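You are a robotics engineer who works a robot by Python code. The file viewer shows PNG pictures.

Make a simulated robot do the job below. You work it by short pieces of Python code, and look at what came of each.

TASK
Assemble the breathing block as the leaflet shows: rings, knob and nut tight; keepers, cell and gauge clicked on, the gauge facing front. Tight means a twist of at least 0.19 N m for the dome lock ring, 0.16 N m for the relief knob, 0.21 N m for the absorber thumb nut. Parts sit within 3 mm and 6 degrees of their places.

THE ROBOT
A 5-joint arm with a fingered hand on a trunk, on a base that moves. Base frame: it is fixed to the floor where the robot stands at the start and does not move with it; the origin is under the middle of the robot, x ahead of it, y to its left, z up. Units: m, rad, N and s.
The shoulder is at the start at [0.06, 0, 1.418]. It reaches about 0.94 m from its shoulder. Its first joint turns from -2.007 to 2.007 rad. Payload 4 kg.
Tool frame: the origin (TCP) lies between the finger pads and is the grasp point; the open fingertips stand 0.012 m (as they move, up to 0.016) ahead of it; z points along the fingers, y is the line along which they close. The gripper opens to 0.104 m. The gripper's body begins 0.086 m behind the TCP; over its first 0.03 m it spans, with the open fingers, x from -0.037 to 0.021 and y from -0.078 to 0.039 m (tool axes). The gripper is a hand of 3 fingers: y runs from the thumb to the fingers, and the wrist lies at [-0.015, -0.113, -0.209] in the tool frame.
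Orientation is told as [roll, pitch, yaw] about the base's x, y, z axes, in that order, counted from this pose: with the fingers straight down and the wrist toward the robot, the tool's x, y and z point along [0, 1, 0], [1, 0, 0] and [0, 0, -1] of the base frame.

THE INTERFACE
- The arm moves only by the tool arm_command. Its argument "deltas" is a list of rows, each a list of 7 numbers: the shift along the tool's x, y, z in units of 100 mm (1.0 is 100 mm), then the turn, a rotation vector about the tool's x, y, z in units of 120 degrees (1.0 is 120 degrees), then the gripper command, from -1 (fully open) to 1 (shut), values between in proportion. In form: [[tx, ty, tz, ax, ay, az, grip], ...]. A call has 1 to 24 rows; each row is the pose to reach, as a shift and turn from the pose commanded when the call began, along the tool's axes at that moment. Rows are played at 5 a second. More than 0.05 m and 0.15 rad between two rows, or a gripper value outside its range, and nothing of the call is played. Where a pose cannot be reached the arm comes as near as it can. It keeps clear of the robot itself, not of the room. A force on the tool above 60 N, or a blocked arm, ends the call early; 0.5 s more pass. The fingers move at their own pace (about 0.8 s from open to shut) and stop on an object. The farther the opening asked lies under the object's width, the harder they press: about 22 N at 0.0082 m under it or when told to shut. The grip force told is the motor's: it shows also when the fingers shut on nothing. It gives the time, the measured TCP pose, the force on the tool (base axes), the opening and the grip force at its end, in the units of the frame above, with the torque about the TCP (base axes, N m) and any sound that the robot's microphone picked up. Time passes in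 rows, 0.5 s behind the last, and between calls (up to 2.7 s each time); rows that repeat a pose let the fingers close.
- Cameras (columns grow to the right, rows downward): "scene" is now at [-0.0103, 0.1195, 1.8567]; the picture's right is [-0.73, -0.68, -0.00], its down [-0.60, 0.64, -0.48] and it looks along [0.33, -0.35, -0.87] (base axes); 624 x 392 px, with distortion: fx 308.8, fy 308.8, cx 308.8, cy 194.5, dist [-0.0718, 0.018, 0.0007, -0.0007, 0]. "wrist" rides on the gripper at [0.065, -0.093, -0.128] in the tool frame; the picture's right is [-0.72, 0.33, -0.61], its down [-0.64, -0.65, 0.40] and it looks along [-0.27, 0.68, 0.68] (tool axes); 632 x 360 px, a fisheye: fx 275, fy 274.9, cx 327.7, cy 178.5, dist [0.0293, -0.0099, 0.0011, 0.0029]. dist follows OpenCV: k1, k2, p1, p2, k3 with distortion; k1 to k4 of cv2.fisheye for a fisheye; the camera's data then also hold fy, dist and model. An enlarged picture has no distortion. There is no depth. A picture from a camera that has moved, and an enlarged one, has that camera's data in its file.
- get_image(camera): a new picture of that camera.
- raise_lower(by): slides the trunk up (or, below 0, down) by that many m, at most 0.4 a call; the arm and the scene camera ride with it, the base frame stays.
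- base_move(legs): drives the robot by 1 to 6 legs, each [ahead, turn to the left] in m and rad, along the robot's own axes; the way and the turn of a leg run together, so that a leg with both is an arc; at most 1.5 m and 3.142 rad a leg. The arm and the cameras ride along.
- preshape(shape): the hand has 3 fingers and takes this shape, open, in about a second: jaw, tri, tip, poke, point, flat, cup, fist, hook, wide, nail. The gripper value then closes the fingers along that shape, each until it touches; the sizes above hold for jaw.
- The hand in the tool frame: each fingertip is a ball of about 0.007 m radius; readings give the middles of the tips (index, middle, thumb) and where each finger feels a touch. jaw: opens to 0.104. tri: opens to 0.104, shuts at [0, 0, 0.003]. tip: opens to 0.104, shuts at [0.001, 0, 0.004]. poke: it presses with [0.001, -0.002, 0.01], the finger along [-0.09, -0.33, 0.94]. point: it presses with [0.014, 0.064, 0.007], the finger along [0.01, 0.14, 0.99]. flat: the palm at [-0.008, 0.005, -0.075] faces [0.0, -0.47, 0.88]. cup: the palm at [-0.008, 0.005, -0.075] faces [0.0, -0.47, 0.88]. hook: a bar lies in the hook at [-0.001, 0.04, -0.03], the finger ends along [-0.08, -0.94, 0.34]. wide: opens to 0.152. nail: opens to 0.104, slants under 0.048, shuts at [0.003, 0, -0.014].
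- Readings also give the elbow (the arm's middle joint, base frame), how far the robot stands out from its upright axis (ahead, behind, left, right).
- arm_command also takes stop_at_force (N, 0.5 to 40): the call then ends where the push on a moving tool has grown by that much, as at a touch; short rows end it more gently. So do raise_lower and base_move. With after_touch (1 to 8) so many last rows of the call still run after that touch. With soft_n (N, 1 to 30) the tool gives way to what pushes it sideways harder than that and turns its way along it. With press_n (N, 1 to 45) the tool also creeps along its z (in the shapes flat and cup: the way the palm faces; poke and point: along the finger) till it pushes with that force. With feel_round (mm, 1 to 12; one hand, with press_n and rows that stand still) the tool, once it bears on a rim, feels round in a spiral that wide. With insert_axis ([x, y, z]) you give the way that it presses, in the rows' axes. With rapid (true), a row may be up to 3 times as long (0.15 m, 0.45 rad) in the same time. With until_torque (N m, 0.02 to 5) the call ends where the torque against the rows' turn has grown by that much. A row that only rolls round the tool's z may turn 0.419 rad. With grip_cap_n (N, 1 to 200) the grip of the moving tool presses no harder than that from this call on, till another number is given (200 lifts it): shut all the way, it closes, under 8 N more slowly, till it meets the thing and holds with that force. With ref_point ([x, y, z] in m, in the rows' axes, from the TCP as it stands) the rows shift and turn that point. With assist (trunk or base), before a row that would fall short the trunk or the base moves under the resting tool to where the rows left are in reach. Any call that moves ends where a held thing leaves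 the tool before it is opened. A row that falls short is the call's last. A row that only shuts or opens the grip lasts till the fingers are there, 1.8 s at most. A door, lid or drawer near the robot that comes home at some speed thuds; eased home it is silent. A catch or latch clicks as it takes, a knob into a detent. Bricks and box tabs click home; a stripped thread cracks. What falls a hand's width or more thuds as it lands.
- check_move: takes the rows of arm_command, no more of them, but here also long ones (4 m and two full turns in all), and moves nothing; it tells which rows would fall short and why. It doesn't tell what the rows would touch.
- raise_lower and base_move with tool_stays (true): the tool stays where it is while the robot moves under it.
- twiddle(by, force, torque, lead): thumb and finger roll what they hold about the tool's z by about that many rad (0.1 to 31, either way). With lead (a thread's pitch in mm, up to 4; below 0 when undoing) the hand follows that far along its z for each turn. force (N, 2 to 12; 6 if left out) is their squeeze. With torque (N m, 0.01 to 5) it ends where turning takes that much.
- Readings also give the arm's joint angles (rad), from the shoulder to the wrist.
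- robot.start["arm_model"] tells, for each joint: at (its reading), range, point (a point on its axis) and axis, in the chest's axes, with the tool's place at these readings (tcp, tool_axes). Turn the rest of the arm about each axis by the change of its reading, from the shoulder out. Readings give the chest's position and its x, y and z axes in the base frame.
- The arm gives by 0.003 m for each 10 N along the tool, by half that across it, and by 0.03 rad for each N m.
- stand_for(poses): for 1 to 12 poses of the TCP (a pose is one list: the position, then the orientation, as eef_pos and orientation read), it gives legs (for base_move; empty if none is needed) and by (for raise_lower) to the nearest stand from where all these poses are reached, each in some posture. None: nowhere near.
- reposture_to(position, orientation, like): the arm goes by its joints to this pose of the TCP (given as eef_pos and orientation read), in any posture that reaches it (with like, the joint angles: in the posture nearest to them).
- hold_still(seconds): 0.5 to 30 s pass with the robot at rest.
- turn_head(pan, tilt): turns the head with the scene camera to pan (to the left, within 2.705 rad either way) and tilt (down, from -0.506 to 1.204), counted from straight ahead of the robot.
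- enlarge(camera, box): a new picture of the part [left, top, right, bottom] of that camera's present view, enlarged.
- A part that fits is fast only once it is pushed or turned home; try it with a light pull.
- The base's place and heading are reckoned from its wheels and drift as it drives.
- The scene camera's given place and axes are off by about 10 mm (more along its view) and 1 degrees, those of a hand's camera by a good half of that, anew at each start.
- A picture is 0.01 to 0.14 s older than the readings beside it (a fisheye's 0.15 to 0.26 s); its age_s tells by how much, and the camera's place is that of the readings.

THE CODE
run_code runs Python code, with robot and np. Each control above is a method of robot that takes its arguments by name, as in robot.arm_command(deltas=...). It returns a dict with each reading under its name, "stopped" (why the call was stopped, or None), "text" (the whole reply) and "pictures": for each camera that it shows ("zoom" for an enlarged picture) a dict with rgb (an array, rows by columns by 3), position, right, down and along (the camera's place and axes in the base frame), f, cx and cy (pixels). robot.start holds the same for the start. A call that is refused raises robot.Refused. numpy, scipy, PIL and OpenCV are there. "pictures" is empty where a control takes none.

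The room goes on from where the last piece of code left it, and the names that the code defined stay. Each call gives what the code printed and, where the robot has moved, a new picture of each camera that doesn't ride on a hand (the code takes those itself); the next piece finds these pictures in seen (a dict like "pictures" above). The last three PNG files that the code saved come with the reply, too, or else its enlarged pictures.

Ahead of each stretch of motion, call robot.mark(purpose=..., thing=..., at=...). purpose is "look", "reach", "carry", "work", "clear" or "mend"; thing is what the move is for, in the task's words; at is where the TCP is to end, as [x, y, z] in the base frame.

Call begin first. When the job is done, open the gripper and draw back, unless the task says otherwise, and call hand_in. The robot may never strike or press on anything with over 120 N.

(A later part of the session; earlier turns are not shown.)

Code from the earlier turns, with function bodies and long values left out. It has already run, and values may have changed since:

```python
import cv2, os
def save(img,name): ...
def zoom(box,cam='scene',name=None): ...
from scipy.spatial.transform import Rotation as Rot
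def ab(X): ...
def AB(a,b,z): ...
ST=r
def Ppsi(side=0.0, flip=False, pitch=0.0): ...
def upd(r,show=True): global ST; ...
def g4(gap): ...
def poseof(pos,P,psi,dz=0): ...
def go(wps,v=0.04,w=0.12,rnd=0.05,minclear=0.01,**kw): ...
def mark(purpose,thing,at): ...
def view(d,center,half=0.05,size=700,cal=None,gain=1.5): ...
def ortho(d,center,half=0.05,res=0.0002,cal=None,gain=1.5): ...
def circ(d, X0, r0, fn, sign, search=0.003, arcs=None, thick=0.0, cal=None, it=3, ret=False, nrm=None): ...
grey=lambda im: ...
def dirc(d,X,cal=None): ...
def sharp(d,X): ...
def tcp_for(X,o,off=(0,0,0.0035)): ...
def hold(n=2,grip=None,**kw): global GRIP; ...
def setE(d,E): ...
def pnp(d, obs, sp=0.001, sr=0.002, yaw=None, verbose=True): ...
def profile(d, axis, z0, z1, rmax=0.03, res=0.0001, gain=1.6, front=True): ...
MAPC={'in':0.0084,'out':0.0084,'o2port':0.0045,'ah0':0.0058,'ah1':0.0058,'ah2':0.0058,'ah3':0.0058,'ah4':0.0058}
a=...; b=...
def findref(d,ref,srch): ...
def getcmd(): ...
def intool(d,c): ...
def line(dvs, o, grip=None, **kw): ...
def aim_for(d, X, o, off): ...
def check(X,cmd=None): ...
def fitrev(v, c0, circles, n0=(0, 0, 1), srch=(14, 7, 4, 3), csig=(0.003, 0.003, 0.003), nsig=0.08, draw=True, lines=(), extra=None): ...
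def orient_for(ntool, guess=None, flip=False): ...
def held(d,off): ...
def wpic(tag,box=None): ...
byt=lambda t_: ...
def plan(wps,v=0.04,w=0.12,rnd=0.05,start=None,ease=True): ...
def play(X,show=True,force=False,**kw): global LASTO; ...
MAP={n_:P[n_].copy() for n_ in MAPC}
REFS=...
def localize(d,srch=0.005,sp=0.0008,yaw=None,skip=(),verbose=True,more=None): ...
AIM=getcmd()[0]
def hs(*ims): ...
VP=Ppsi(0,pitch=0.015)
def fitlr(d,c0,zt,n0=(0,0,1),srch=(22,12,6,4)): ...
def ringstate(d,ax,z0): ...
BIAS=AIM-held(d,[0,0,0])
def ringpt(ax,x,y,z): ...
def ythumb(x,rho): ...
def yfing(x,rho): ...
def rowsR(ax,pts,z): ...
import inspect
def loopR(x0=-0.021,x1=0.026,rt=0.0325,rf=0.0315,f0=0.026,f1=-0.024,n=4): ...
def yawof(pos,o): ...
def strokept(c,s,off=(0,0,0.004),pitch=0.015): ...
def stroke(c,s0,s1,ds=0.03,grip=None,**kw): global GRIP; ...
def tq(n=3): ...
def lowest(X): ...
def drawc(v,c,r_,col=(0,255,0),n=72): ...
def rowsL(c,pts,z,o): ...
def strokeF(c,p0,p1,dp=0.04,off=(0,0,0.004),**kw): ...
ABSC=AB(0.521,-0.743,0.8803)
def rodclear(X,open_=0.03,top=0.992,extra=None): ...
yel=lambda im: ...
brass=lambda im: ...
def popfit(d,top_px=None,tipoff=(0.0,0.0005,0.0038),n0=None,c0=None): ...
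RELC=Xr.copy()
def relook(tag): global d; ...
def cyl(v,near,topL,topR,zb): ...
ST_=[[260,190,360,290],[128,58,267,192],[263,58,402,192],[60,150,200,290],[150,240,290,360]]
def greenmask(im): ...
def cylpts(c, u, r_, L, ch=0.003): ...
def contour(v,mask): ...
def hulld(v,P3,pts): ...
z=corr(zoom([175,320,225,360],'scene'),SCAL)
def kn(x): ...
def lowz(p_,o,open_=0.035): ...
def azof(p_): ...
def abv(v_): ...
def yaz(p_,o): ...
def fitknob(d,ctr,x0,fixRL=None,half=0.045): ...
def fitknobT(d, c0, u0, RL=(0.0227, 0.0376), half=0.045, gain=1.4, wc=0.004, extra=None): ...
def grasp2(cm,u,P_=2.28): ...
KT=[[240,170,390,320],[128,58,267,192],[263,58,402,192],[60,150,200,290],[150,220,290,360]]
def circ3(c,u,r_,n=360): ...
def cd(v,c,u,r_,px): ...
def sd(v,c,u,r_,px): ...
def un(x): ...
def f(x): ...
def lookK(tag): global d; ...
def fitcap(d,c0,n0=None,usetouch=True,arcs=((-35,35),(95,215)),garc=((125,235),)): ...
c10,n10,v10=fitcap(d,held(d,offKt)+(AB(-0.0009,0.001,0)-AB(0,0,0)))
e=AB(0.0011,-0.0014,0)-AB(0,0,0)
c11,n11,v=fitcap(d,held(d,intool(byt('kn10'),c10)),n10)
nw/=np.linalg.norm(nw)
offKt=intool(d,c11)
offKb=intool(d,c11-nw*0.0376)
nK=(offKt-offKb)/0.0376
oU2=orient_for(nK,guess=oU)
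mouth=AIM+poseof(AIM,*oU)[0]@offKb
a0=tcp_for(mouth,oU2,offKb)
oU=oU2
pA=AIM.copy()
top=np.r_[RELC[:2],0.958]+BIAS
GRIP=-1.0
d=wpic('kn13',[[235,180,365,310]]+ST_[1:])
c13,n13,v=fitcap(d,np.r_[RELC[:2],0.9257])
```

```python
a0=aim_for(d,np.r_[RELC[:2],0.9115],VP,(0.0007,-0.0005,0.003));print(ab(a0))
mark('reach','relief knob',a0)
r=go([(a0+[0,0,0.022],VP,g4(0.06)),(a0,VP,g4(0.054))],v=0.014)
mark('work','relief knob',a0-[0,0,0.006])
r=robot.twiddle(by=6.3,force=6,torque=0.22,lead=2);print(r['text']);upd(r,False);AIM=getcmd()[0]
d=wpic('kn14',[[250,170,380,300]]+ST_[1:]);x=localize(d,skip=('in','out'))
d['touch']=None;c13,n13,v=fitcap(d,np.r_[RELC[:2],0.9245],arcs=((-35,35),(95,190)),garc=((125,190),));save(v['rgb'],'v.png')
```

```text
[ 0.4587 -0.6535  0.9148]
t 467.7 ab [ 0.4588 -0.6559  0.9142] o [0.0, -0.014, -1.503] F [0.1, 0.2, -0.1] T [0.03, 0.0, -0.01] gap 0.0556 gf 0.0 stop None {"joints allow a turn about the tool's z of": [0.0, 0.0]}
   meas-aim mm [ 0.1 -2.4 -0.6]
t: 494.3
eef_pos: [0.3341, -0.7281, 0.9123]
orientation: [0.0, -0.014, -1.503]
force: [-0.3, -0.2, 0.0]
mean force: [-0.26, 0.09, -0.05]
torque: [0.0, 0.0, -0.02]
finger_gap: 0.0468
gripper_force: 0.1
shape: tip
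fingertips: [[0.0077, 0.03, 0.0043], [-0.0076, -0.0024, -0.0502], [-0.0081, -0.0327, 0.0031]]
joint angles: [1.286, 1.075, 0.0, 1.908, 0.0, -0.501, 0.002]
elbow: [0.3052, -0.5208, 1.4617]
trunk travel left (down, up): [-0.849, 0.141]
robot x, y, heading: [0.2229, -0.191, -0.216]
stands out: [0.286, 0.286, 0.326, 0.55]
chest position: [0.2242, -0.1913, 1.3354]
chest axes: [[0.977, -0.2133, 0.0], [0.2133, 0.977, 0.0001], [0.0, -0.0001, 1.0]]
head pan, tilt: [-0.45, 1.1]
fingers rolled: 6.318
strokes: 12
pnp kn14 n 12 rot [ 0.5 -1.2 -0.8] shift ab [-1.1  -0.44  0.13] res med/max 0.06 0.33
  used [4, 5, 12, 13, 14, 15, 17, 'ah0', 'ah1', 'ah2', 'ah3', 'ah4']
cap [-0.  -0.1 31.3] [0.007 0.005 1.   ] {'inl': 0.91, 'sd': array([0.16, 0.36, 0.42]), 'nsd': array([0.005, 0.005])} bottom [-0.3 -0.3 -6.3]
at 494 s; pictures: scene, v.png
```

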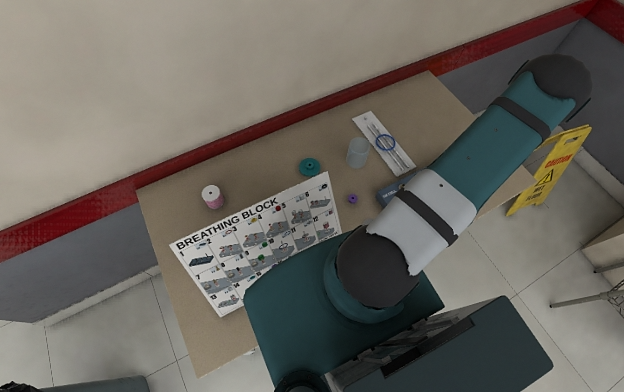

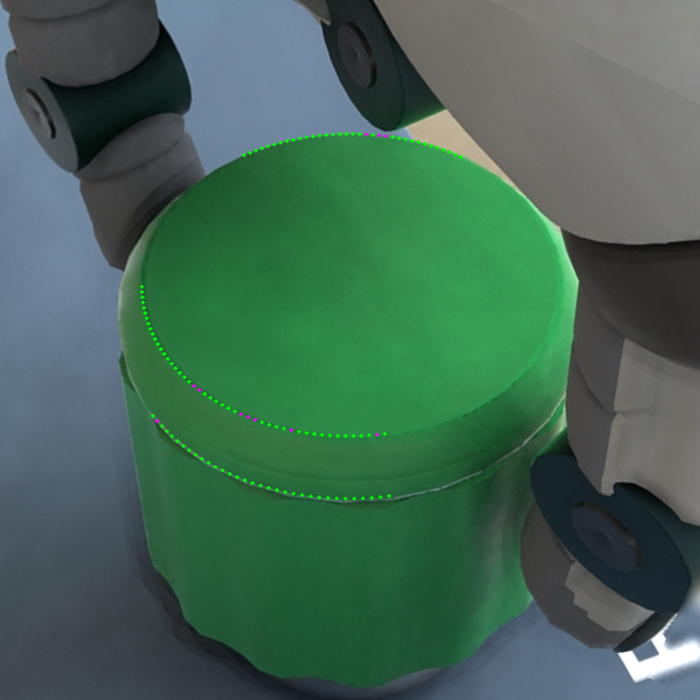

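```python
r=robot.twiddle(by=15,force=8,torque=0.22,lead=2.3);print({k_:v_ for k_,v_ in r.items() if k_ not in('text','pictures','chest axes','joint angles','elbow','stands out','chest position')});upd(r,False);AIM=getcmd()[0]
d=wpic('kn15',[[250,170,380,300]]+ST_[1:]);x=localize(d,skip=('in','out'))
d['touch']=None;c13,n13,v=fitcap(d,np.r_[RELC[:2],ST['eef_pos'][2]+0.011],arcs=((-35,35),(95,190)),garc=((125,190),));save(v['rgb'],'v.png')
```

```text
{'stopped': 'the wrist has no room to roll', 't': 528.4, 'eef_pos': [0.3356, -0.7265, 0.9102], 'orientation': [0.002, -0.014, -1.501], 'force': [0.9, 1.0, -0.1], 'mean force': [-0.31, -0.19, -0.13], 'torque': [-0.01, -0.04, 0.04], 'finger_gap': 0.0393, 'gripper_force': 9.0, 'shape': 'tip', 'fingertips': [[-0.0002, 0.0262, 0.0035], [-0.0081, -0.0025, -0.0576], [0.0002, -0.0285, 0.0027]], 'touch': [[-0.0003, 0.022, 0.0043], None, [-0.0004, -0.0233, 0.002]], 'trunk travel left (down, up)': [-0.849, 0.141], 'robot x, y, heading': [0.2229, -0.191, -0.216], 'head pan, tilt': [-0.45, 1.1], 'fingers rolled': 8.081, 'strokes': 13}
pnp kn15 n 12 rot [ 0.  -1.6 -1. ] shift ab [-1.15  0.88 -0.97] res med/max 0.07 0.36
  used [4, 5, 12, 13, 14, 15, 17, 'ah0', 'ah1', 'ah2', 'ah3', 'ah4']
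cap [ 0.2  0.7 29.3] [-0.003 -0.004  1.   ] {'inl': 0.93, 'sd': array([0.16, 0.37, 0.43]), 'nsd': array([0.005, 0.005])} bottom [ 0.3  0.9 -8.3]
at 528 s; pictures: scene, v.png
```

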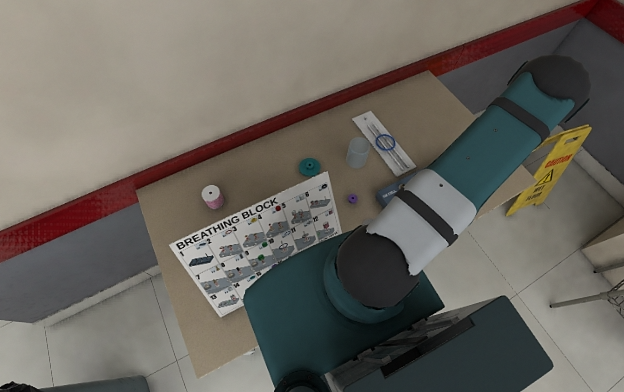

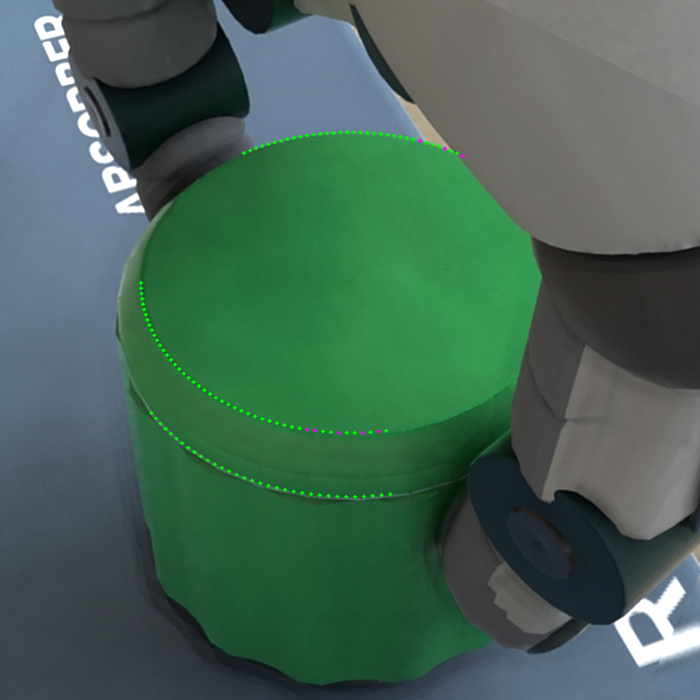

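```python
LASTO=VP;pc,Rc=getcmd();print(Rot.from_matrix(Rc.T@poseof(pc,*VP)[0]).as_rotvec())
cKn=pc+Rc@np.array([0,0,0.004])
hold(1,grip=1.0,grip_cap_n=200);print(ST['fingertips'])
r=stroke(cKn,0.0,0.12,ds=0.03,until_torque=0.28)
tq(2)
save(v['rgb'][:8,:8],'v.png')
```

```text
[ 0.0001  0.0001 -0.0002]
t 529.1 ab [ 0.4599 -0.6549  0.9103] o [0.002, -0.012, -1.499] F [-1.6, -0.5, -0.1] T [0.02, 0.02, -0.08] gap 0.0373 gf 21.7 stop None {'mean force': [-0.16, 0.02, -0.03], 'touch': [[0.0012, 0.0223, 0.0038], None, [-0.0003, -0.0229, 0.0035]], "joints allow a turn about the tool's z of": [0.0, 0.0]}
[[0.0011, 0.025, 0.0042], [-0.0081, -0.0025, -0.0576], [0.0002, -0.0285, 0.0027]]
t 530.3 ab [ 0.4602 -0.6546  0.9103] o [0.12, -0.015, -1.664] F [-2.0, 0.6, -0.5] T [0.14, 0.03, 0.18] gap 0.0367 gf 21.8 stop None {'touch': [[0.0016, 0.023, 0.0042], None, [-0.0028, -0.0228, 0.0032]], "joints allow a turn about the tool's z of": [0.0, 0.0]}
   meas-aim mm [1.5 0.4 0.9]
   tips [[0.0031, 0.0252, 0.0035], [-0.0081, -0.0025, -0.0576], [-0.0044, -0.0271, 0.0029]]
[[0.1, 0.04, 0.21], [0.03, 0.04, 0.27]] [0.065 0.04  0.24 ] [-5.66, 0.88, 0.18] [-6.7, 0.9, -0.1]
at 531 s; pictures: scene, v.png
```

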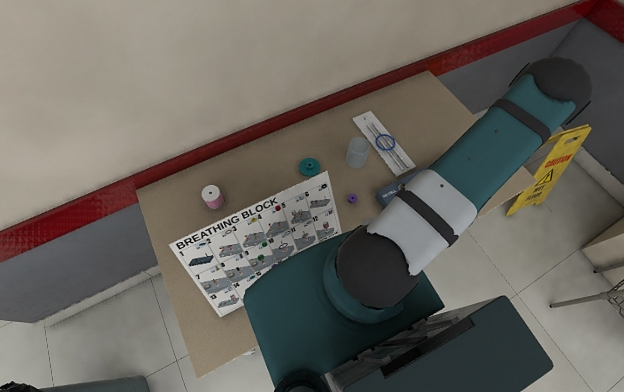

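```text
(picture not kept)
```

```python
r=stroke(cKn,0.12,0.15,ds=0.03)
tq(3)
save(v['rgb'][:8,:8],'v.png')
```

```text
t 531.8 ab [ 0.4629 -0.6535  0.9082] o [0.15, -0.012, -1.697] F [-9.2, 0.2, 0.7] T [0.02, 0.04, 0.65] gap 0.0347 gf 21.8 stop None {'touch': [[-0.0011, 0.0234, 0.0042], None, [-0.0046, -0.0231, 0.0032]], "joints allow a turn about the tool's z of": [0.0, 0.0]}
   meas-aim mm [ 4.4  1.5 -1.2]
   tips [[0.0001, 0.0258, 0.0047], [-0.0081, -0.0025, -0.0576], [-0.0063, -0.0269, 0.0021]]
[[0.02, 0.07, 0.66], [0.01, 0.07, 0.63], [0.02, 0.07, 0.61]] [0.017 0.07  0.633] [-9.48, 0.22, -0.31] [-9.5, 0.3, 0.7]
at 533 s; pictures: scene, v.png
```

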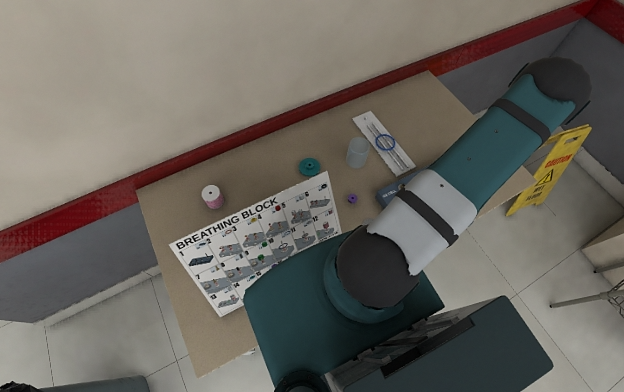

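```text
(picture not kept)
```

```python
print(ST['text'])
pA=AIM.copy();mark('clear','relief knob',pA+[0,0,0.05])
hold(1,grip=g4(0.06));print(ST['text'][:400])
r=go([(pA+[0,0,0.05],VP,g4(0.07))],v=0.025)
d=wpic('kn16',[[235,180,365,310]]+ST_[1:]);x=localize(d,skip=('in','out'));save(d['raw']['rgb'],'w.png')
d['touch']=None;c13,n13,v=fitcap(d,np.r_[RELC[:2],0.9214]);save(v['rgb'],'v.png')
```

```text
t: 533.4
eef_pos: [0.3384, -0.7258, 0.9082]
orientation: [0.15, -0.012, -1.698]
force: [-9.5, 0.3, 0.7]
mean force: [-9.48, 0.22, -0.31]
torque: [0.02, 0.07, 0.61]
finger_gap: 0.0347
gripper_force: 21.7
shape: tip
fingertips: [[0.0001, 0.0258, 0.0047], [-0.0081, -0.0025, -0.0576], [-0.0043, -0.0272, 0.0024]]
touch: [[-0.0008, 0.0221, 0.0039], -, [-0.004, -0.023, 0.0026]]
joint angles: [1.293, 1.089, 0.0, 1.92, 0.0, -0.539, 0.237]
elbow: [0.3031, -0.5233, 1.4594]
trunk travel left (down, up): [-0.849, 0.141]
robot x, y, heading: [0.2229, -0.191, -0.216]
stands out: [0.286, 0.286, 0.326, 0.547]
chest position: [0.2229, -0.1909, 1.3355]
chest axes: [[0.977, -0.2134, 0.0009], [0.2134, 0.977, 0.0003], [-0.0009, -0.0001, 1.0]]
head pan, tilt: [-0.45, 1.1]
t 535.0 ab [ 0.4633 -0.6539  0.91  ] o [0.15, -0.012, -1.698] F [-0.2, 0.6, -0.4] T [0.01, 0.0, -0.01] gap 0.0628 gf 0.1 stop None {'mean force': [-2.75, 0.06, -0.45], "joints allow a turn about the tool's z of": [0.0, 0.0]}
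t: 535.0
eef_pos: [0.3388, -0.7263, 0.91]
orientation: [0.15, -0.012, -1.698]
force: [-0.2, 0.6, -0.4]
mean force: [-2.75, 0.06, -0.45]
torque: [0.01, 0.0, -0.01]
finger_gap: 0.0628
gripper_force: 0.1
shape: tip
fingertips: [[-0.0005, 0.0371, 0.0043], [-0.0093, -0.0037, -0.0476], [-0.0011, -0.0391, 0.0033]]
joint angles: [1.293, 1.089, 0.0, 1.92, 0.0, -0.539, 0.237]
elbow: [0.3053, -0.5185, 1.46]

t 536.1 ab [ 0.4578 -0.6548  0.9574] o [-0.001, -0.02, -1.501] F [0.6, -0.5, 0.3] T [0.02, 0.01, 0.01] gap 0.0722 gf 0.0 stop None {"joints allow a turn about the tool's z of": [0.0, 0.0]}
   meas-aim mm [-0.8  0.1 -2. ]
pnp kn16 n 10 rot [ 1.1 -1.7 -3.8] shift ab [-1.1   0.1  -3.53] res med/max 0.88 1.82
  used [4, 5, 6, 7, 8, 'ah0', 'ah1', 'ah2', 'ah3', 'ah4']
cap [-0.9 -1.1 28.8] [0.026 0.026 0.999] {'inl': 0.95, 'sd': array([0.09, 0.15, 0.27]), 'nsd': array([0.005, 0.005])} bottom [-1.9 -2.1 -8.8]
at 536 s; pictures: scene, w.png, v.png
```

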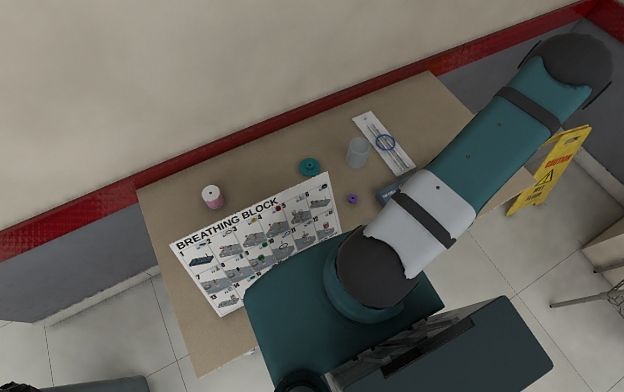

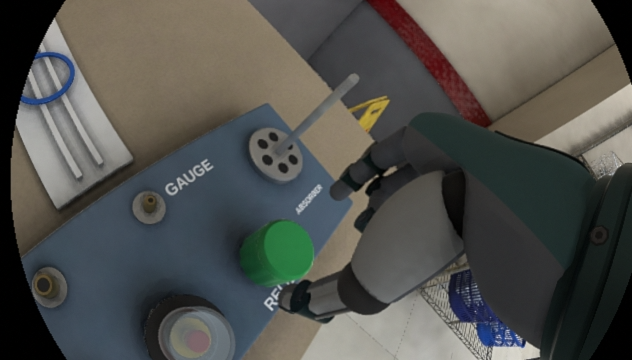

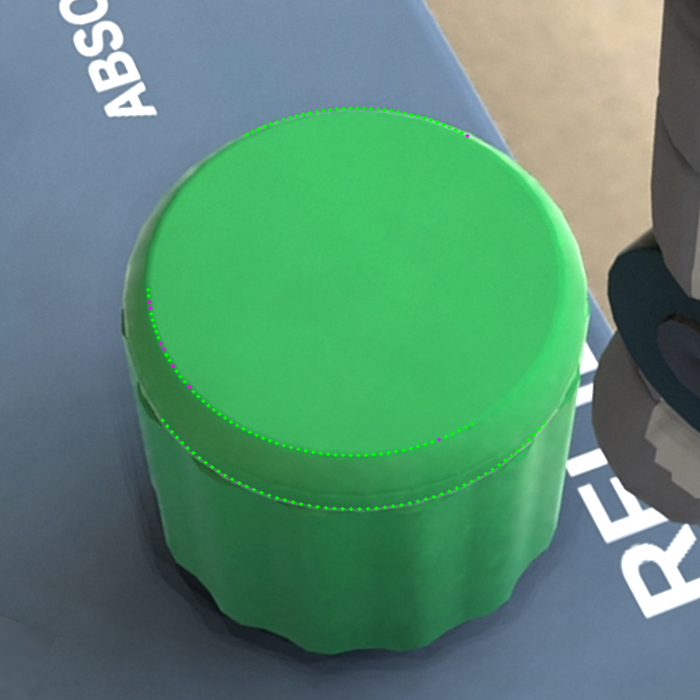

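```python
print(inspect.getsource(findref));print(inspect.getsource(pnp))
for i,ref in enumerate(REFS):
    if sharp(d,ref[0]):
        Y,s=findref(d,ref,0.006);print(i,ab(ref[0]).round(3),ref[4],round(s,2),(abv(Y-ref[0])*1000).round(1))
    else: print(i,ab(ref[0]).round(3))
for nm in MAPC:
    if sharp(d,MAP[nm]):
        o=circ(d,MAP[nm],MAPC[nm],grey,1,0.003);print(nm,ab(MAP[nm]).round(3),(abv(o['X']-MAP[nm])*1000).round(1),o['inl'])
a=byt('kn13')['raw']['rgb'];b=d['raw']['rgb']
save(np.vstack([cv2.resize(a[:, :400],None,fx=2,fy=2),cv2.resize(b[:, :400],None,fx=2,fy=2)]),'v.png')
```

```text
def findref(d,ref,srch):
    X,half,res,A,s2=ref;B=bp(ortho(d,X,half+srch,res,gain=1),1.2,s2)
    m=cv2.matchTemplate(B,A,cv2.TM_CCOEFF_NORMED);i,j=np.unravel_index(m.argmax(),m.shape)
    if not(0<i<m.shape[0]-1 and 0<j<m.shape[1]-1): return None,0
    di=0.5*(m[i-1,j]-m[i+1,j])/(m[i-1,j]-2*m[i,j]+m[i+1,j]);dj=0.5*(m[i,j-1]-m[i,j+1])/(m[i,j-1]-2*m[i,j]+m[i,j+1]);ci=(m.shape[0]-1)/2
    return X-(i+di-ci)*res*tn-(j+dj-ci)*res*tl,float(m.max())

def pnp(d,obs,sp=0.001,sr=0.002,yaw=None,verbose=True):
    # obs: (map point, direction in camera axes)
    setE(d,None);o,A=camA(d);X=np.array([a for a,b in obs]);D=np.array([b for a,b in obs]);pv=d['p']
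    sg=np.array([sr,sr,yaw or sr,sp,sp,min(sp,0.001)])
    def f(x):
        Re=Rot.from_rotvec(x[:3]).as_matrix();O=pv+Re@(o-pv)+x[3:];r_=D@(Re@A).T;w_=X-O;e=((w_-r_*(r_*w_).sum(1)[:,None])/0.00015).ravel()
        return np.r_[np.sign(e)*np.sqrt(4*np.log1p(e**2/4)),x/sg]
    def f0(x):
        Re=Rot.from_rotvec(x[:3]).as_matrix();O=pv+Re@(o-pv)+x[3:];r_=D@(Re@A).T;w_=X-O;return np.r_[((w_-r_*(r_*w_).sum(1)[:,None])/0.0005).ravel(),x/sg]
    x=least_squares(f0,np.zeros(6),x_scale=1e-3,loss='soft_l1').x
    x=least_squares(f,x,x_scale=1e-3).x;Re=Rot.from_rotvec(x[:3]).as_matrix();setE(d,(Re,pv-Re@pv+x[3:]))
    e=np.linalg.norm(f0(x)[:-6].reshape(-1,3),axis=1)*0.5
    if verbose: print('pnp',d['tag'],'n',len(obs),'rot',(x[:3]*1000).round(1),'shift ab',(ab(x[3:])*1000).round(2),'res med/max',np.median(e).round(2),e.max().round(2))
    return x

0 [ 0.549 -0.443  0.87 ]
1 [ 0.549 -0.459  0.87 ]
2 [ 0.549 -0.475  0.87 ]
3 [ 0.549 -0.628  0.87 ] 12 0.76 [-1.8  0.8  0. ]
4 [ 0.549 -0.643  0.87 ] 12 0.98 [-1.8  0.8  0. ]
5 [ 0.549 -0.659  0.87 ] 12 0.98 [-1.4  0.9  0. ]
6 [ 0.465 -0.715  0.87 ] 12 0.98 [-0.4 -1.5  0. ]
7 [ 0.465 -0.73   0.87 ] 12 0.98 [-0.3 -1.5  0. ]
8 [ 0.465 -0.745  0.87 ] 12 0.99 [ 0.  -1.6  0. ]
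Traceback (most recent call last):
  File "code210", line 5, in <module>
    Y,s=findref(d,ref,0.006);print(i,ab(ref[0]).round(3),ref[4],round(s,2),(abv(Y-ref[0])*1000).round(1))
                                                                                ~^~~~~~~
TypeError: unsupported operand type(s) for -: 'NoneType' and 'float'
at 536 s; pictures: none, as the robot has not moved
```

```python
print([(i,ab(ref[0]).round(3).tolist()) for i,ref in enumerate(REFS)]);print({k_:ab(MAP[k_]).round(4).tolist() for k_ in MAP},MAPC)
d13=byt('kn13')
setE(d,None);x=localize(d,srch=0.008,sp=0.01,yaw=0.05,skip=('in','out'))
x=localize(d,srch=0.004,sp=0.01,yaw=0.05,skip=('in','out'))
Tc=AB(0.64,-0.59,0.824)
ims=[ortho(dd,Tc,0.07,0.0002,gain=1.2) for dd in (d13,d)]
save(hs(*ims),'v.png')
```

```text
[(0, [0.549, -0.443, 0.87]), (1, [0.549, -0.459, 0.87]), (2, [0.549, -0.475, 0.87]), (3, [0.549, -0.628, 0.87]), (4, [0.549, -0.643, 0.87]), (5, [0.549, -0.659, 0.87]), (6, [0.465, -0.715, 0.87]), (7, [0.465, -0.73, 0.87]), (8, [0.465, -0.745, 0.87]), (9, [0.43, -0.665, 0.87]), (10, [0.43, -0.65, 0.87]), (11, [0.43, -0.636, 0.87]), (12, [0.63, -0.67, 0.82]), (13, [0.63, -0.71, 0.82]), (14, [0.67, -0.67, 0.82]), (15, [0.67, -0.72, 0.82]), (16, [0.72, -0.68, 0.82]), (17, [0.64, -0.77, 0.82]), (18, [0.72, -0.76, 0.82]), (19, [0.78, -0.68, 0.82]), (20, [0.62, -0.51, 0.82]), (21, [0.66, -0.51, 0.82]), (22, [0.62, -0.46, 0.82]), (23, [0.66, -0.43, 0.82]), (24, [0.55, -0.36, 0.82]), (25, [0.56, -0.395, 0.82]), (26, [0.44, -0.385, 0.82]), (27, [0.44, -0.35, 0.82]), (28, [0.44, -0.32, 0.82]), (29, [0.55, -0.33, 0.82]), (30, [0.415, -0.39, 0.82])]
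{'in': [0.4618, -0.4761, 0.8953], 'out': [0.4626, -0.5659, 0.8953], 'o2port': [0.547, -0.5153, 0.8873], 'ah0': [0.5208, -0.7251, 0.8803], 'ah1': [0.5364, -0.734, 0.8803], 'ah2': [0.5365, -0.7519, 0.8803], 'ah3': [0.5053, -0.7342, 0.8803], 'ah4': [0.5055, -0.7522, 0.8803]} {'in': 0.0084, 'out': 0.0084, 'o2port': 0.0045, 'ah0': 0.0058, 'ah1': 0.0058, 'ah2': 0.0058, 'ah3': 0.0058, 'ah4': 0.0058}
pnp kn16 n 17 rot [  0.3  -6.6 -28.4] shift ab [ 0.61  2.67 -2.47] res med/max 0.38 1.17
  used [4, 5, 6, 7, 8, 11, 12, 13, 14, 15, 17, 18, 'ah0', 'ah1', 'ah2', 'ah3', 'ah4']
pnp kn16 n 17 rot [  0.3  -6.6 -28.4] shift ab [ 0.61  2.66 -2.47] res med/max 0.39 1.17
  used [4, 5, 6, 7, 8, 11, 12, 13, 14, 15, 17, 18, 'ah0', 'ah1', 'ah2', 'ah3', 'ah4']
at 536 s; pictures: v.png
```

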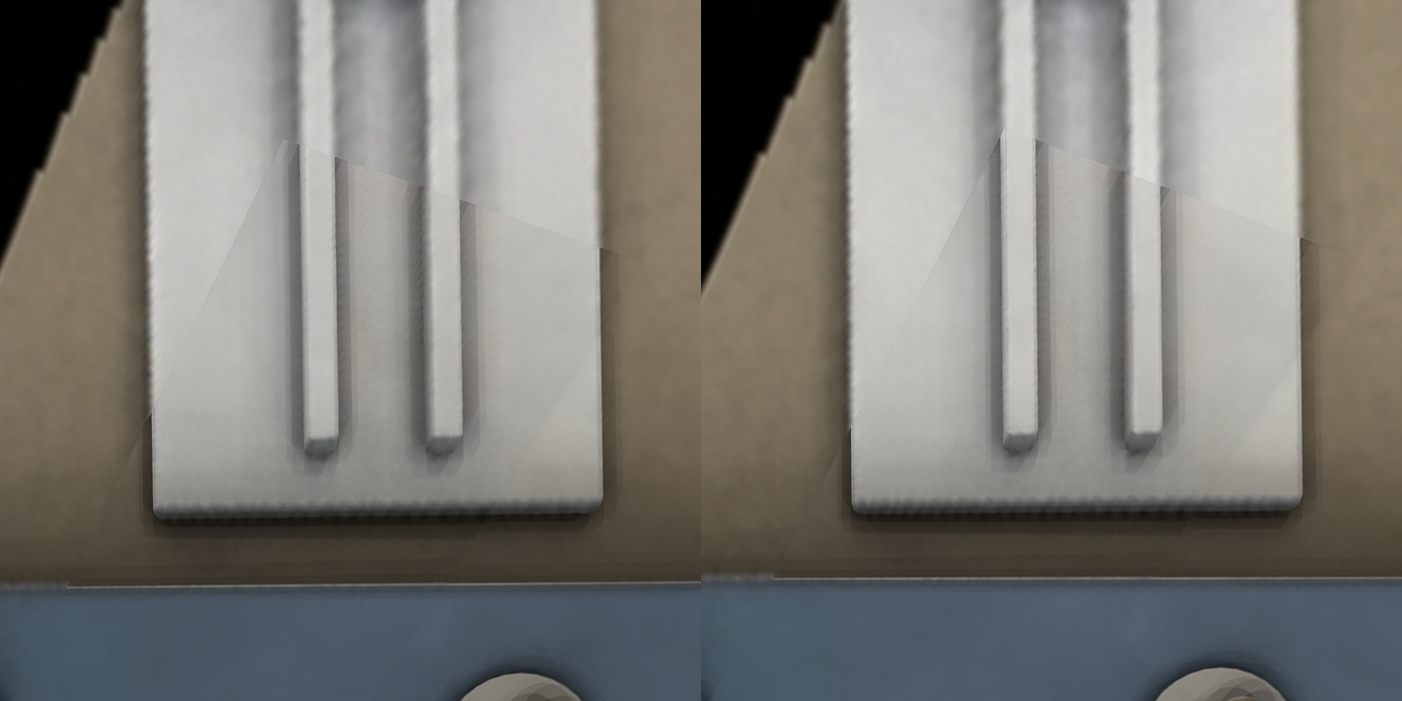

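```python
z2=zoom([175,320,225,360],'scene')
def obsfor(d,idx,circs=(),srch=0.004):
    obs=[]
    for i in idx:
        ref=REFS[i]
        if not sharp(d,ref[0]): continue
        Y,s=findref(d,ref,srch)
        if s>0.6: obs.append((ref[0],dirc(d,Y)))
    for nm in circs:
        if not sharp(d,MAP[nm]): continue
        o=circ(d,MAP[nm],MAPC[nm],grey,1,0.003)
        if o['inl']>0.7: obs.append((MAP[nm],o['dirc']))
    return obs
for dd in (d13,byt('kn15'),d):
    ot=obsfor(dd,range(12,31));ob=obsfor(dd,range(0,12),['o2port','ah0','ah1','ah2','ah3','ah4']);E0=dd['E']
    print(dd['tag'],'table');pnp(dd,ot,sp=0.01,sr=0.004,yaw=0.05);print('block');pnp(dd,ob,sp=0.01,sr=0.004,yaw=0.05)
save(hs(z['rgb'],z2['rgb']),'v.png');print(z['position'],z2['position'],z['along'],z2['along'])
```

```text
kn13 table
pnp kn13 n 4 rot [2.2 0.3 0.1] shift ab [-1.12  0.32 -0.61] res med/max 0.06 0.1
block
pnp kn13 n 13 rot [1.1 1.2 0.4] shift ab [-0.99  0.39 -0.87] res med/max 0.03 0.06
kn15 table
pnp kn15 n 4 rot [ 1.   1.9 -2.8] shift ab [-0.49  0.96 -0.57] res med/max 0.09 0.1
block
pnp kn15 n 8 rot [ 1.2 -0.2 -0.4] shift ab [-1.19  0.87 -0.79] res med/max 0.02 0.04
kn16 table
pnp kn16 n 5 rot [  0.5  -4.4 -23.7] shift ab [ 0.54  2.08 -1.33] res med/max 0.26 0.42
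block
pnp kn16 n 12 rot [  1.4  -8.  -23.3] shift ab [-0.08  1.02 -4.05] res med/max 0.09 0.18
[ 0.2604 -0.0583  1.7616] [ 0.2578 -0.0527  1.7716] [ 0.3545 -0.2854 -0.8904] [ 0.357  -0.2806 -0.8909]
at 536 s; pictures: v.png
```

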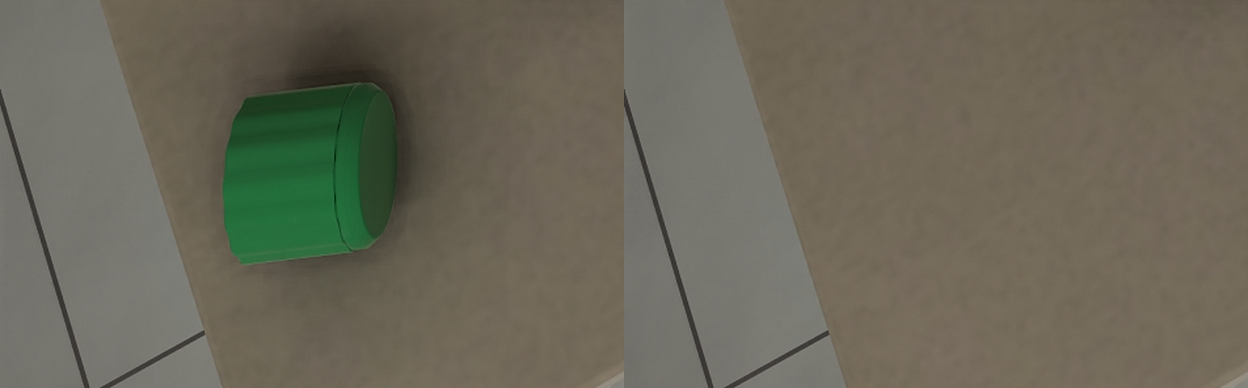

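```python
d=wpic('kn17',[[235,180,365,310]]+ST_[1:]);x=localize(d,skip=('in','out'))
print(d['raw'].get('age_s'),[z_.get('age_s') for z_ in d['z']],byt('kn16')['raw'].get('age_s'))
d['touch']=None;c13,n13,v=fitcap(d,np.r_[RELC[:2],0.9214])
a=byt('kn16')['raw']['rgb'];b=d['raw']['rgb'];print(np.abs(a.astype(int)-b).mean())
save(np.vstack([a,b]),'v.png')
```

```text
pnp kn17 n 10 rot [ 1.1 -1.7 -3.8] shift ab [-1.1   0.09 -3.53] res med/max 0.88 1.82
  used [4, 5, 6, 7, 8, 'ah0', 'ah1', 'ah2', 'ah3', 'ah4']
0.203 [0.203, 0.203, 0.203, 0.203, 0.203] 0.203
cap [-0.9 -1.2 28.6] [0.025 0.028 0.999] {'inl': 0.92, 'sd': array([0.09, 0.15, 0.28]), 'nsd': array([0.006, 0.005])} bottom [-1.9 -2.3 -9. ]
2.2823693155180496
at 536 s; pictures: v.png
```

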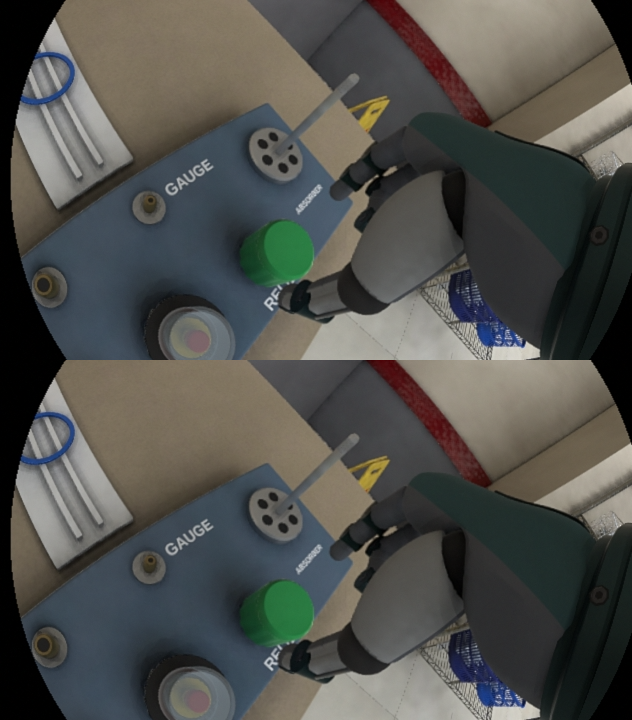

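```python
def spic(tag,box):
    upd(robot.hold_still(seconds=0.5),False);return wpic(tag,box)
BR=AB(0.7452,-0.5938,0.8354);oB=Ppsi(0.55,pitch=0.0)
print(yaz(BR,oB))
tB=tcp_for(BR,oB,(0.0005,0,0.003))
mark('reach','blue ring',tB)
wps=[(AB(0.55,-0.63,0.975),Ppsi(0.2),g4(0.085)),(tB+[0,0,0.075],oB,g4(0.092)),(tB+[0,0,0.04],oB,g4(0.092))]
X=plan(wps,v=0.042,w=0.12);print(len(X),rodclear(X,open_=0.055),check(X))
can=np.array([AB(0.737+0.0365*np.cos(t),-0.457+0.0365*np.sin(t),z_) for t in np.linspace(0,6.28,16) for z_ in (0.88,0.912)])
print(rodclear(np.vstack([X,np.r_[tB,oB,0]]),0.055,extra=can))
r=play(X)
BT=[[200,150,340,290],[260,150,400,290],[220,220,360,360]]
d=spic('br0',BT);save(d['raw']['rgb'],'w.png')
v=view(d,BR,0.055,gain=1.4);save(v['rgb'],'v.png');print(ST['fingertips'])
```

```text
-83.92206135933907
9 {'upper': 0.445, 'fore': 0.213, 'hand': 0.089, 'cam': 0.193, 'fing': 0.026, 'thumb': 0.133} every row is in reach
{'upper': 0.394, 'fore': 0.078, 'hand': 0.038, 'cam': 0.039, 'fing': 0.106, 'thumb': 0.029}
t 538.4 ab [ 0.744  -0.593   0.8784] o [0.548, 0.004, -1.644] F [0.2, -0.8, 0.3] T [0.01, 0.03, 0.02] gap 0.0945 gf 0.0 stop None {"joints allow a turn about the tool's z of": [0.0, 0.0]}
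   meas-aim mm [0.8 1.  0.7]
[[-0.0002, 0.0536, 0.0043], [-0.0093, -0.0035, -0.0481], [0.0012, -0.0543, 0.0034]]
at 539 s; pictures: scene, w.png, v.png
```

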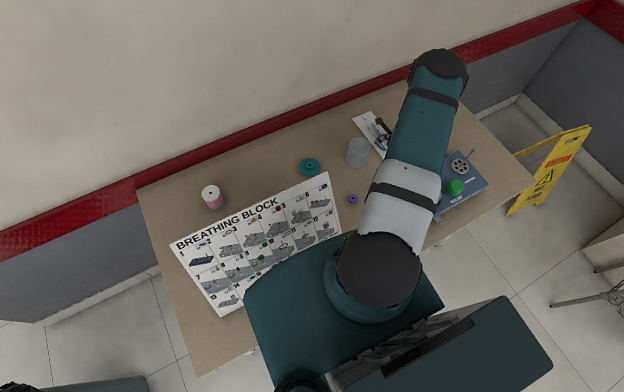

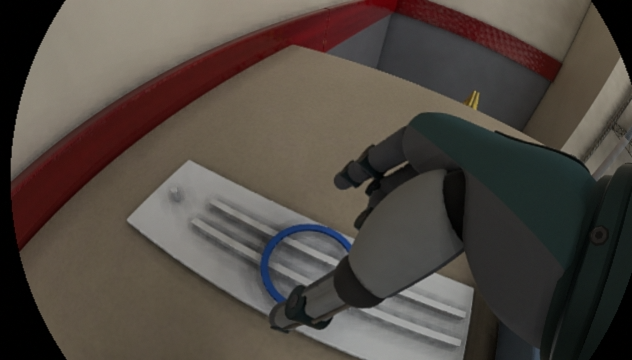

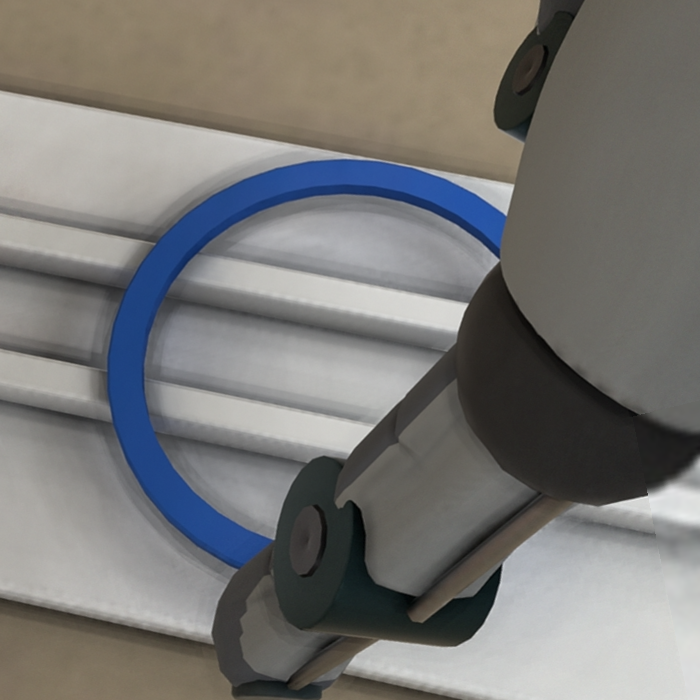

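```python
blu=lambda im:(im[...,2].astype(np.float32)-im[...,0])
oo=circ(d,BR+[0,0,0.0015],0.0365,blu,-1,0.004,arcs=[(-35,95)]);print('outer top',ab(oo['X']),oo['r'],oo['inl'])
for th in (0.002,0.003,0.004):
    oo=circ(d,BR,0.0365,blu,-1,0.004,arcs=[(-35,145)],thick=th);oi=circ(d,BR,0.031,blu,1,0.004,arcs=[(-45,150)],thick=-th)
    print(th,'outer',ab(oo['X']),round(oo['r'],5),oo['inl'],'inner',ab(oi['X']),round(oi['r'],5),oi['inl'])
dA=byt('kn13')
for r0,z_,arcs in ((0.031,0.8705,[(110,250)]),(0.029,0.8803,[(0,360)]),(0.031,0.8785,[(60,120),(240,300)])):
    o=circ(dA,np.r_[ABSC[:2],z_],r0,grey,-1,0.002,arcs=arcs);print(ab(o['X']),o['r'],o['inl'])
save(profile(dA,ABSC,0.86,0.90,0.04,0.0001),'v.png')
```

```text
outer top [ 0.7455 -0.5916  0.8369] 0.03678452238001082 1.0
0.002 outer [ 0.7456 -0.5919  0.8354] 0.03683 1.0 inner [ 0.7456 -0.5918  0.8354] 0.03136 0.9545454545454546
0.003 outer [ 0.7456 -0.5917  0.8354] 0.03667 0.95 inner [ 0.7456 -0.592   0.8354] 0.03154 0.9545454545454546
0.004 outer [ 0.7456 -0.5915  0.8354] 0.03652 0.8833333333333333 inner [ 0.7455 -0.5921  0.8354] 0.03173 0.9393939393939394
[ 0.5211 -0.7437  0.8705] 0.03103745658071991 0.9361702127659575
[ 0.5207 -0.7411  0.8803] 0.03052218784950783 0.9333333333333333
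[ 0.5209 -0.7428  0.8785] 0.030798914048008403 0.975
at 539 s; pictures: v.png
```

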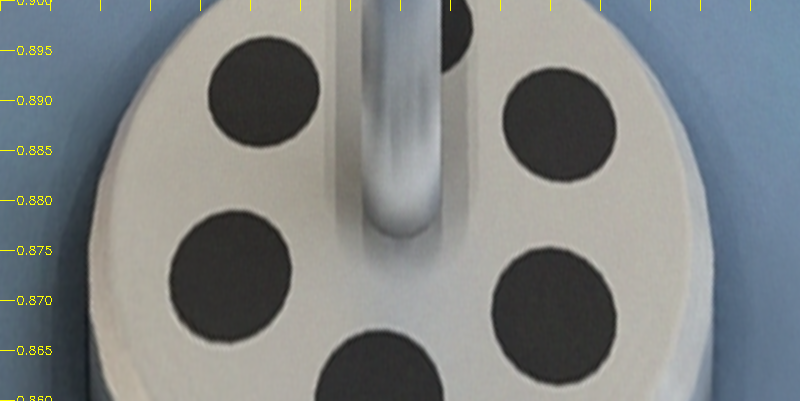

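```python
ABSC=AB(0.5209,-0.7430,0.8803)
cBR=AB(0.7456,-0.5918,0.8354);offR=np.array([0.0005,-0.0004,0.0036])
a0=aim_for(d,cBR,oB,offR);a0[2]=tcp_for(cBR-[0,0,0.0007],oB,offR)[2]
r=go([(a0+[0,0,0.018],oB,GRIP),(a0,oB,g4(0.084))],v=0.016)
d1=spic('br1',[[230,140,370,280],[240,220,380,360],[290,120,420,250]])
oo1=circ(d1,cBR,0.0368,blu,-1,0.004,arcs=[(20,140)],thick=0.0025);print(ab(oo1['X']),oo1['r'],oo1['inl'],intool(d1,oo1['X']),ST['fingertips'])
v=view(d1,cBR,0.055,gain=1.4);drawc(v,cBR+[0,0,0.0012],0.0368);save(v['rgb'],'v.png')
```

```text
t 540.1 ab [ 0.7435 -0.5928  0.8366] o [0.548, 0.002, -1.644] F [-0.3, -0.5, -0.6] T [0.0, -0.01, 0.01] gap 0.0831 gf 0.0 stop None {"joints allow a turn about the tool's z of": [0.0, 0.0]}
   meas-aim mm [ 1.9 -0.2 -0.9]
[ 0.7451 -0.5889  0.8354] 0.03616314662143107 0.975 [ 0.0016 -0.001   0.0026] [[0.0004, 0.0491, 0.0033], [-0.0092, -0.0037, -0.0469], [0.0001, -0.0494, 0.003]]
at 541 s; pictures: scene, v.png
```

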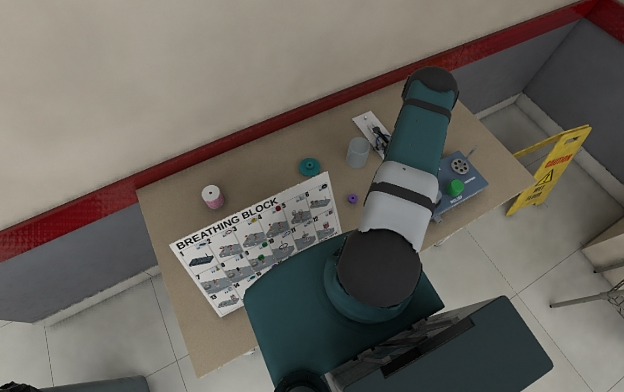

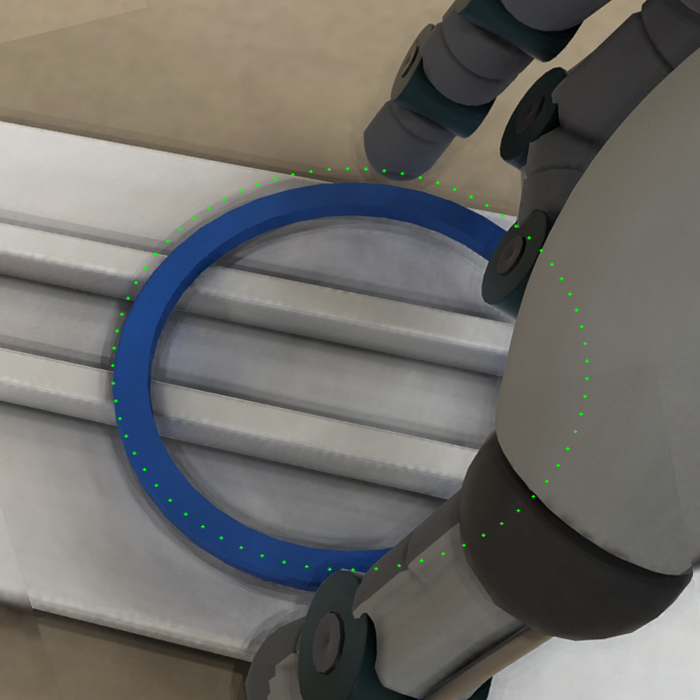

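```python
for z_ in (0.836,0.834,0.832,0.830,0.828,0.826):
    a=circ(d,np.r_[cBR[:2],z_],0.037,blu,-1,0.006,arcs=[(-35,145)],thick=0.0025);b=circ(d1,np.r_[cBR[:2],z_],0.037,blu,-1,0.007,arcs=[(-25,175)],thick=0.0025)
    bi=circ(d1,np.r_[cBR[:2],z_],0.0315,blu,1,0.007,arcs=[(-35,175)],thick=-0.0025)
    print(z_,ab(a['X']),round(a['r'],5),a['inl'],'|',ab(b['X']),round(b['r'],5),b['inl'],round(bi['r'],5),intool(d1,b['X']))
print(ab(d['p']),ab(d1['p']),ab(AIM))
save(v['rgb'][:8,:8],'v.png')
```

```text
0.836 [ 0.7456 -0.5915  0.836 ] 0.03663 1.0 | [ 0.7447 -0.5886  0.836 ] 0.03629 0.8805970149253731 0.03104 [ 0.0016 -0.0013  0.0018]
0.834 [ 0.7458 -0.5925  0.834 ] 0.03703 1.0 | [ 0.745  -0.5898  0.834 ] 0.03681 0.9104477611940298 0.03147 [ 0.0007 -0.0001  0.0036]
0.832 [ 0.746  -0.5934  0.832 ] 0.03743 1.0 | [ 0.7453 -0.591   0.832 ] 0.03733 0.9104477611940298 0.03189 [-0.0002  0.0012  0.0054]
0.83 [ 0.7463 -0.5943  0.83  ] 0.03783 1.0 | [ 0.7456 -0.5922  0.83  ] 0.03785 0.9104477611940298 0.03231 [-0.0011  0.0024  0.0072]
0.828 [ 0.7465 -0.5953  0.828 ] 0.03823 0.9833333333333333 | [ 0.7459 -0.5934  0.828 ] 0.03837 0.8955223880597015 0.03274 [-0.002   0.0036  0.009 ]
0.826 [ 0.7467 -0.5962  0.826 ] 0.03864 0.9833333333333333 | [ 0.7462 -0.5946  0.826 ] 0.03889 0.9104477611940298 0.03316 [-0.0029  0.0049  0.0108]
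[ 0.7449 -0.5939  0.8785] [ 0.7425 -0.5902  0.8368] [ 0.7416 -0.5926  0.8375]
at 541 s; pictures: v.png
```

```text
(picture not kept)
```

```python
r=hold(1,grip=1.0,grip_cap_n=4);print(ST['fingertips'])
mark('carry','blue ring',np.r_[ABSC[:2],0.881])
r=line([(0,0,0.005),(0,0,0.015),(0,0,0.03)],oB);print(ST['fingertips'])
RBT=[[230,140,370,280],[240,220,380,360],[290,120,420,250]]
d=spic('br2',RBT)
def fitblue(d,off,arcs=((10,175),),n0=(0,0,1)):
    Xc=held(d,off);v=view(d,Xc,0.055,gain=1.4)
    TP=[held(d,t) for t in d['touch'] if t is not None]
    ex=lambda c,n:[((p_-c)@n)/0.0008 for p_ in TP]
    arcs_o=[(10,85)];
    c,n,info=fitrev(v,Xc,[(0.0366,0.00125,[(-10,80)],blu,-1),(0.0366,-0.00125,[(100,175)],blu,-1),(0.0313,-0.00125,[(-10,80)],blu,1),(0.0313,0.00125,[(100,175)],blu,1)],n0=n0,srch=(16,10,5,3),csig=(0.003,0.003,0.003),nsig=0.15,extra=ex)
    print('ring',ab(c),abv(n).round(3),info,intool(d,c));return c,n,v
c,n,v=fitblue(d,offR);save(v['rgb'],'v.png')
```

```text
t 541.9 ab [ 0.7433 -0.5932  0.8369] o [0.548, 0.002, -1.645] F [0.4, 0.5, 0.3] T [-0.01, 0.0, -0.02] gap 0.0662 gf 3.8 stop None {'mean force': [-0.05, -0.2, 0.1], 'touch': [[-0.0006, 0.0359, 0.0044], None, [-0.0004, -0.0366, 0.0044]], "joints allow a turn about the tool's z of": [0.0, 0.0]}
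[[-0.0005, 0.0389, 0.0037], [-0.0097, -0.0043, -0.0495], [0.0003, -0.0426, 0.0028]]
t 542.9 ab [ 0.7419 -0.5914  0.868 ] o [0.548, 0.002, -1.645] F [-0.7, 0.1, 0.4] T [0.0, 0.0, 0.02] gap 0.0659 gf 3.9 stop None {'touch': [[0.0005, 0.0348, 0.003], None, [0.0002, -0.0361, 0.0035]], "joints allow a turn about the tool's z of": [0.0, 0.0]}
   meas-aim mm [0.3 1.2 0.5]
[[-0.0005, 0.0389, 0.0037], [-0.009, -0.0039, -0.0536], [0.0003, -0.042, 0.0023]]
ring [ 0.7451 -0.5899  0.8648] [0.004 0.012 1.   ] {'inl': 0.93, 'sd': array([0.1 , 0.21, 0.37]), 'nsd': array([0.003, 0.004])} [ 0.0009 -0.0006  0.0027]
at 543 s; pictures: scene, v.png
```

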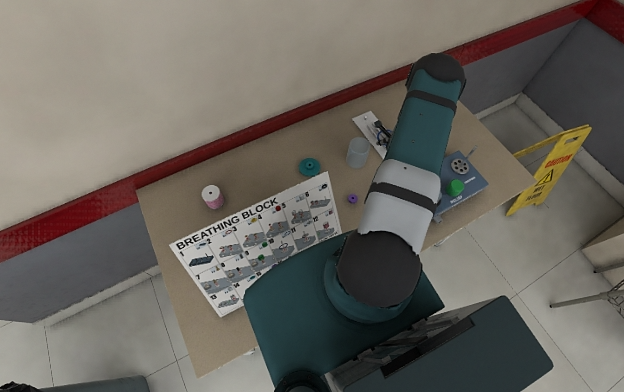

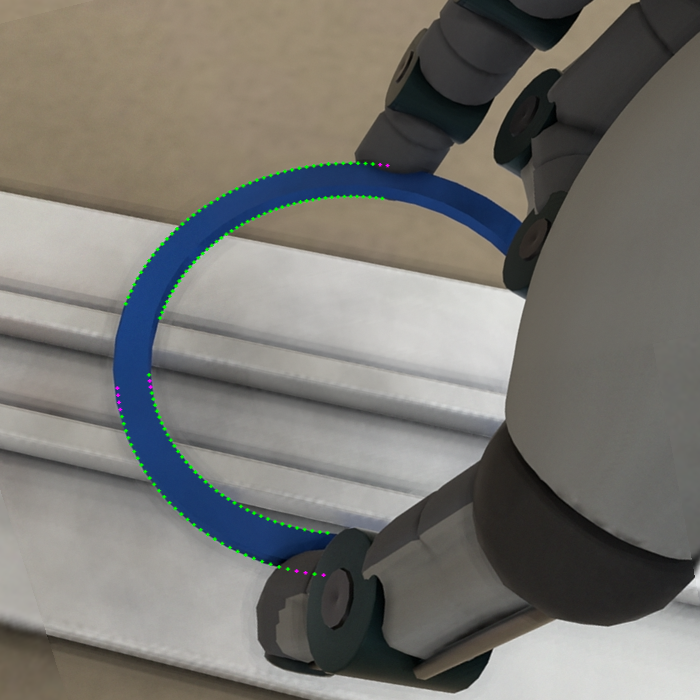

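```python
offR=intool(d,c)
dA=byt('kn13');vv=view(dA,np.r_[ABSC[:2],0.985],0.03,size=400)
for z_ in (0.98,0.99,1.0): drawc(vv,np.r_[ABSC[:2],z_],0.004,n=16)
save(vv['rgb'],'w.png')
tA=lambda z_:tcp_for(np.r_[ABSC[:2],z_],oB,offR)+BIAS
wps=[(AIM+[0,0,0.07],oB,GRIP),((AIM+tA(1.0))/2*[1,1,0]+[0,0,1.018],oB,GRIP),(tA(1.02),oB,GRIP),(tA(0.97),oB,GRIP)]
X=plan(wps,v=0.036,rnd=0.02);print(len(X),check(X));print(np.round([np.r_[ab(x[:3]-tA(0))[:2],x[2]] for x in X],3))
```

```text
13 every row is in reach
[[0.223 0.152 0.886]
 [0.223 0.152 0.919]
 [0.21  0.143 0.947]
 [0.186 0.127 0.964]
 [0.162 0.111 0.981]
 [0.139 0.095 0.998]
 [0.115 0.078 1.014]
 [0.088 0.06  1.019]
 [0.06  0.041 1.02 ]
 [0.033 0.022 1.021]
 [0.006 0.004 1.018]
 [0.    0.    0.987]
 [0.    0.    0.972]]
at 543 s; pictures: scene, w.png
```

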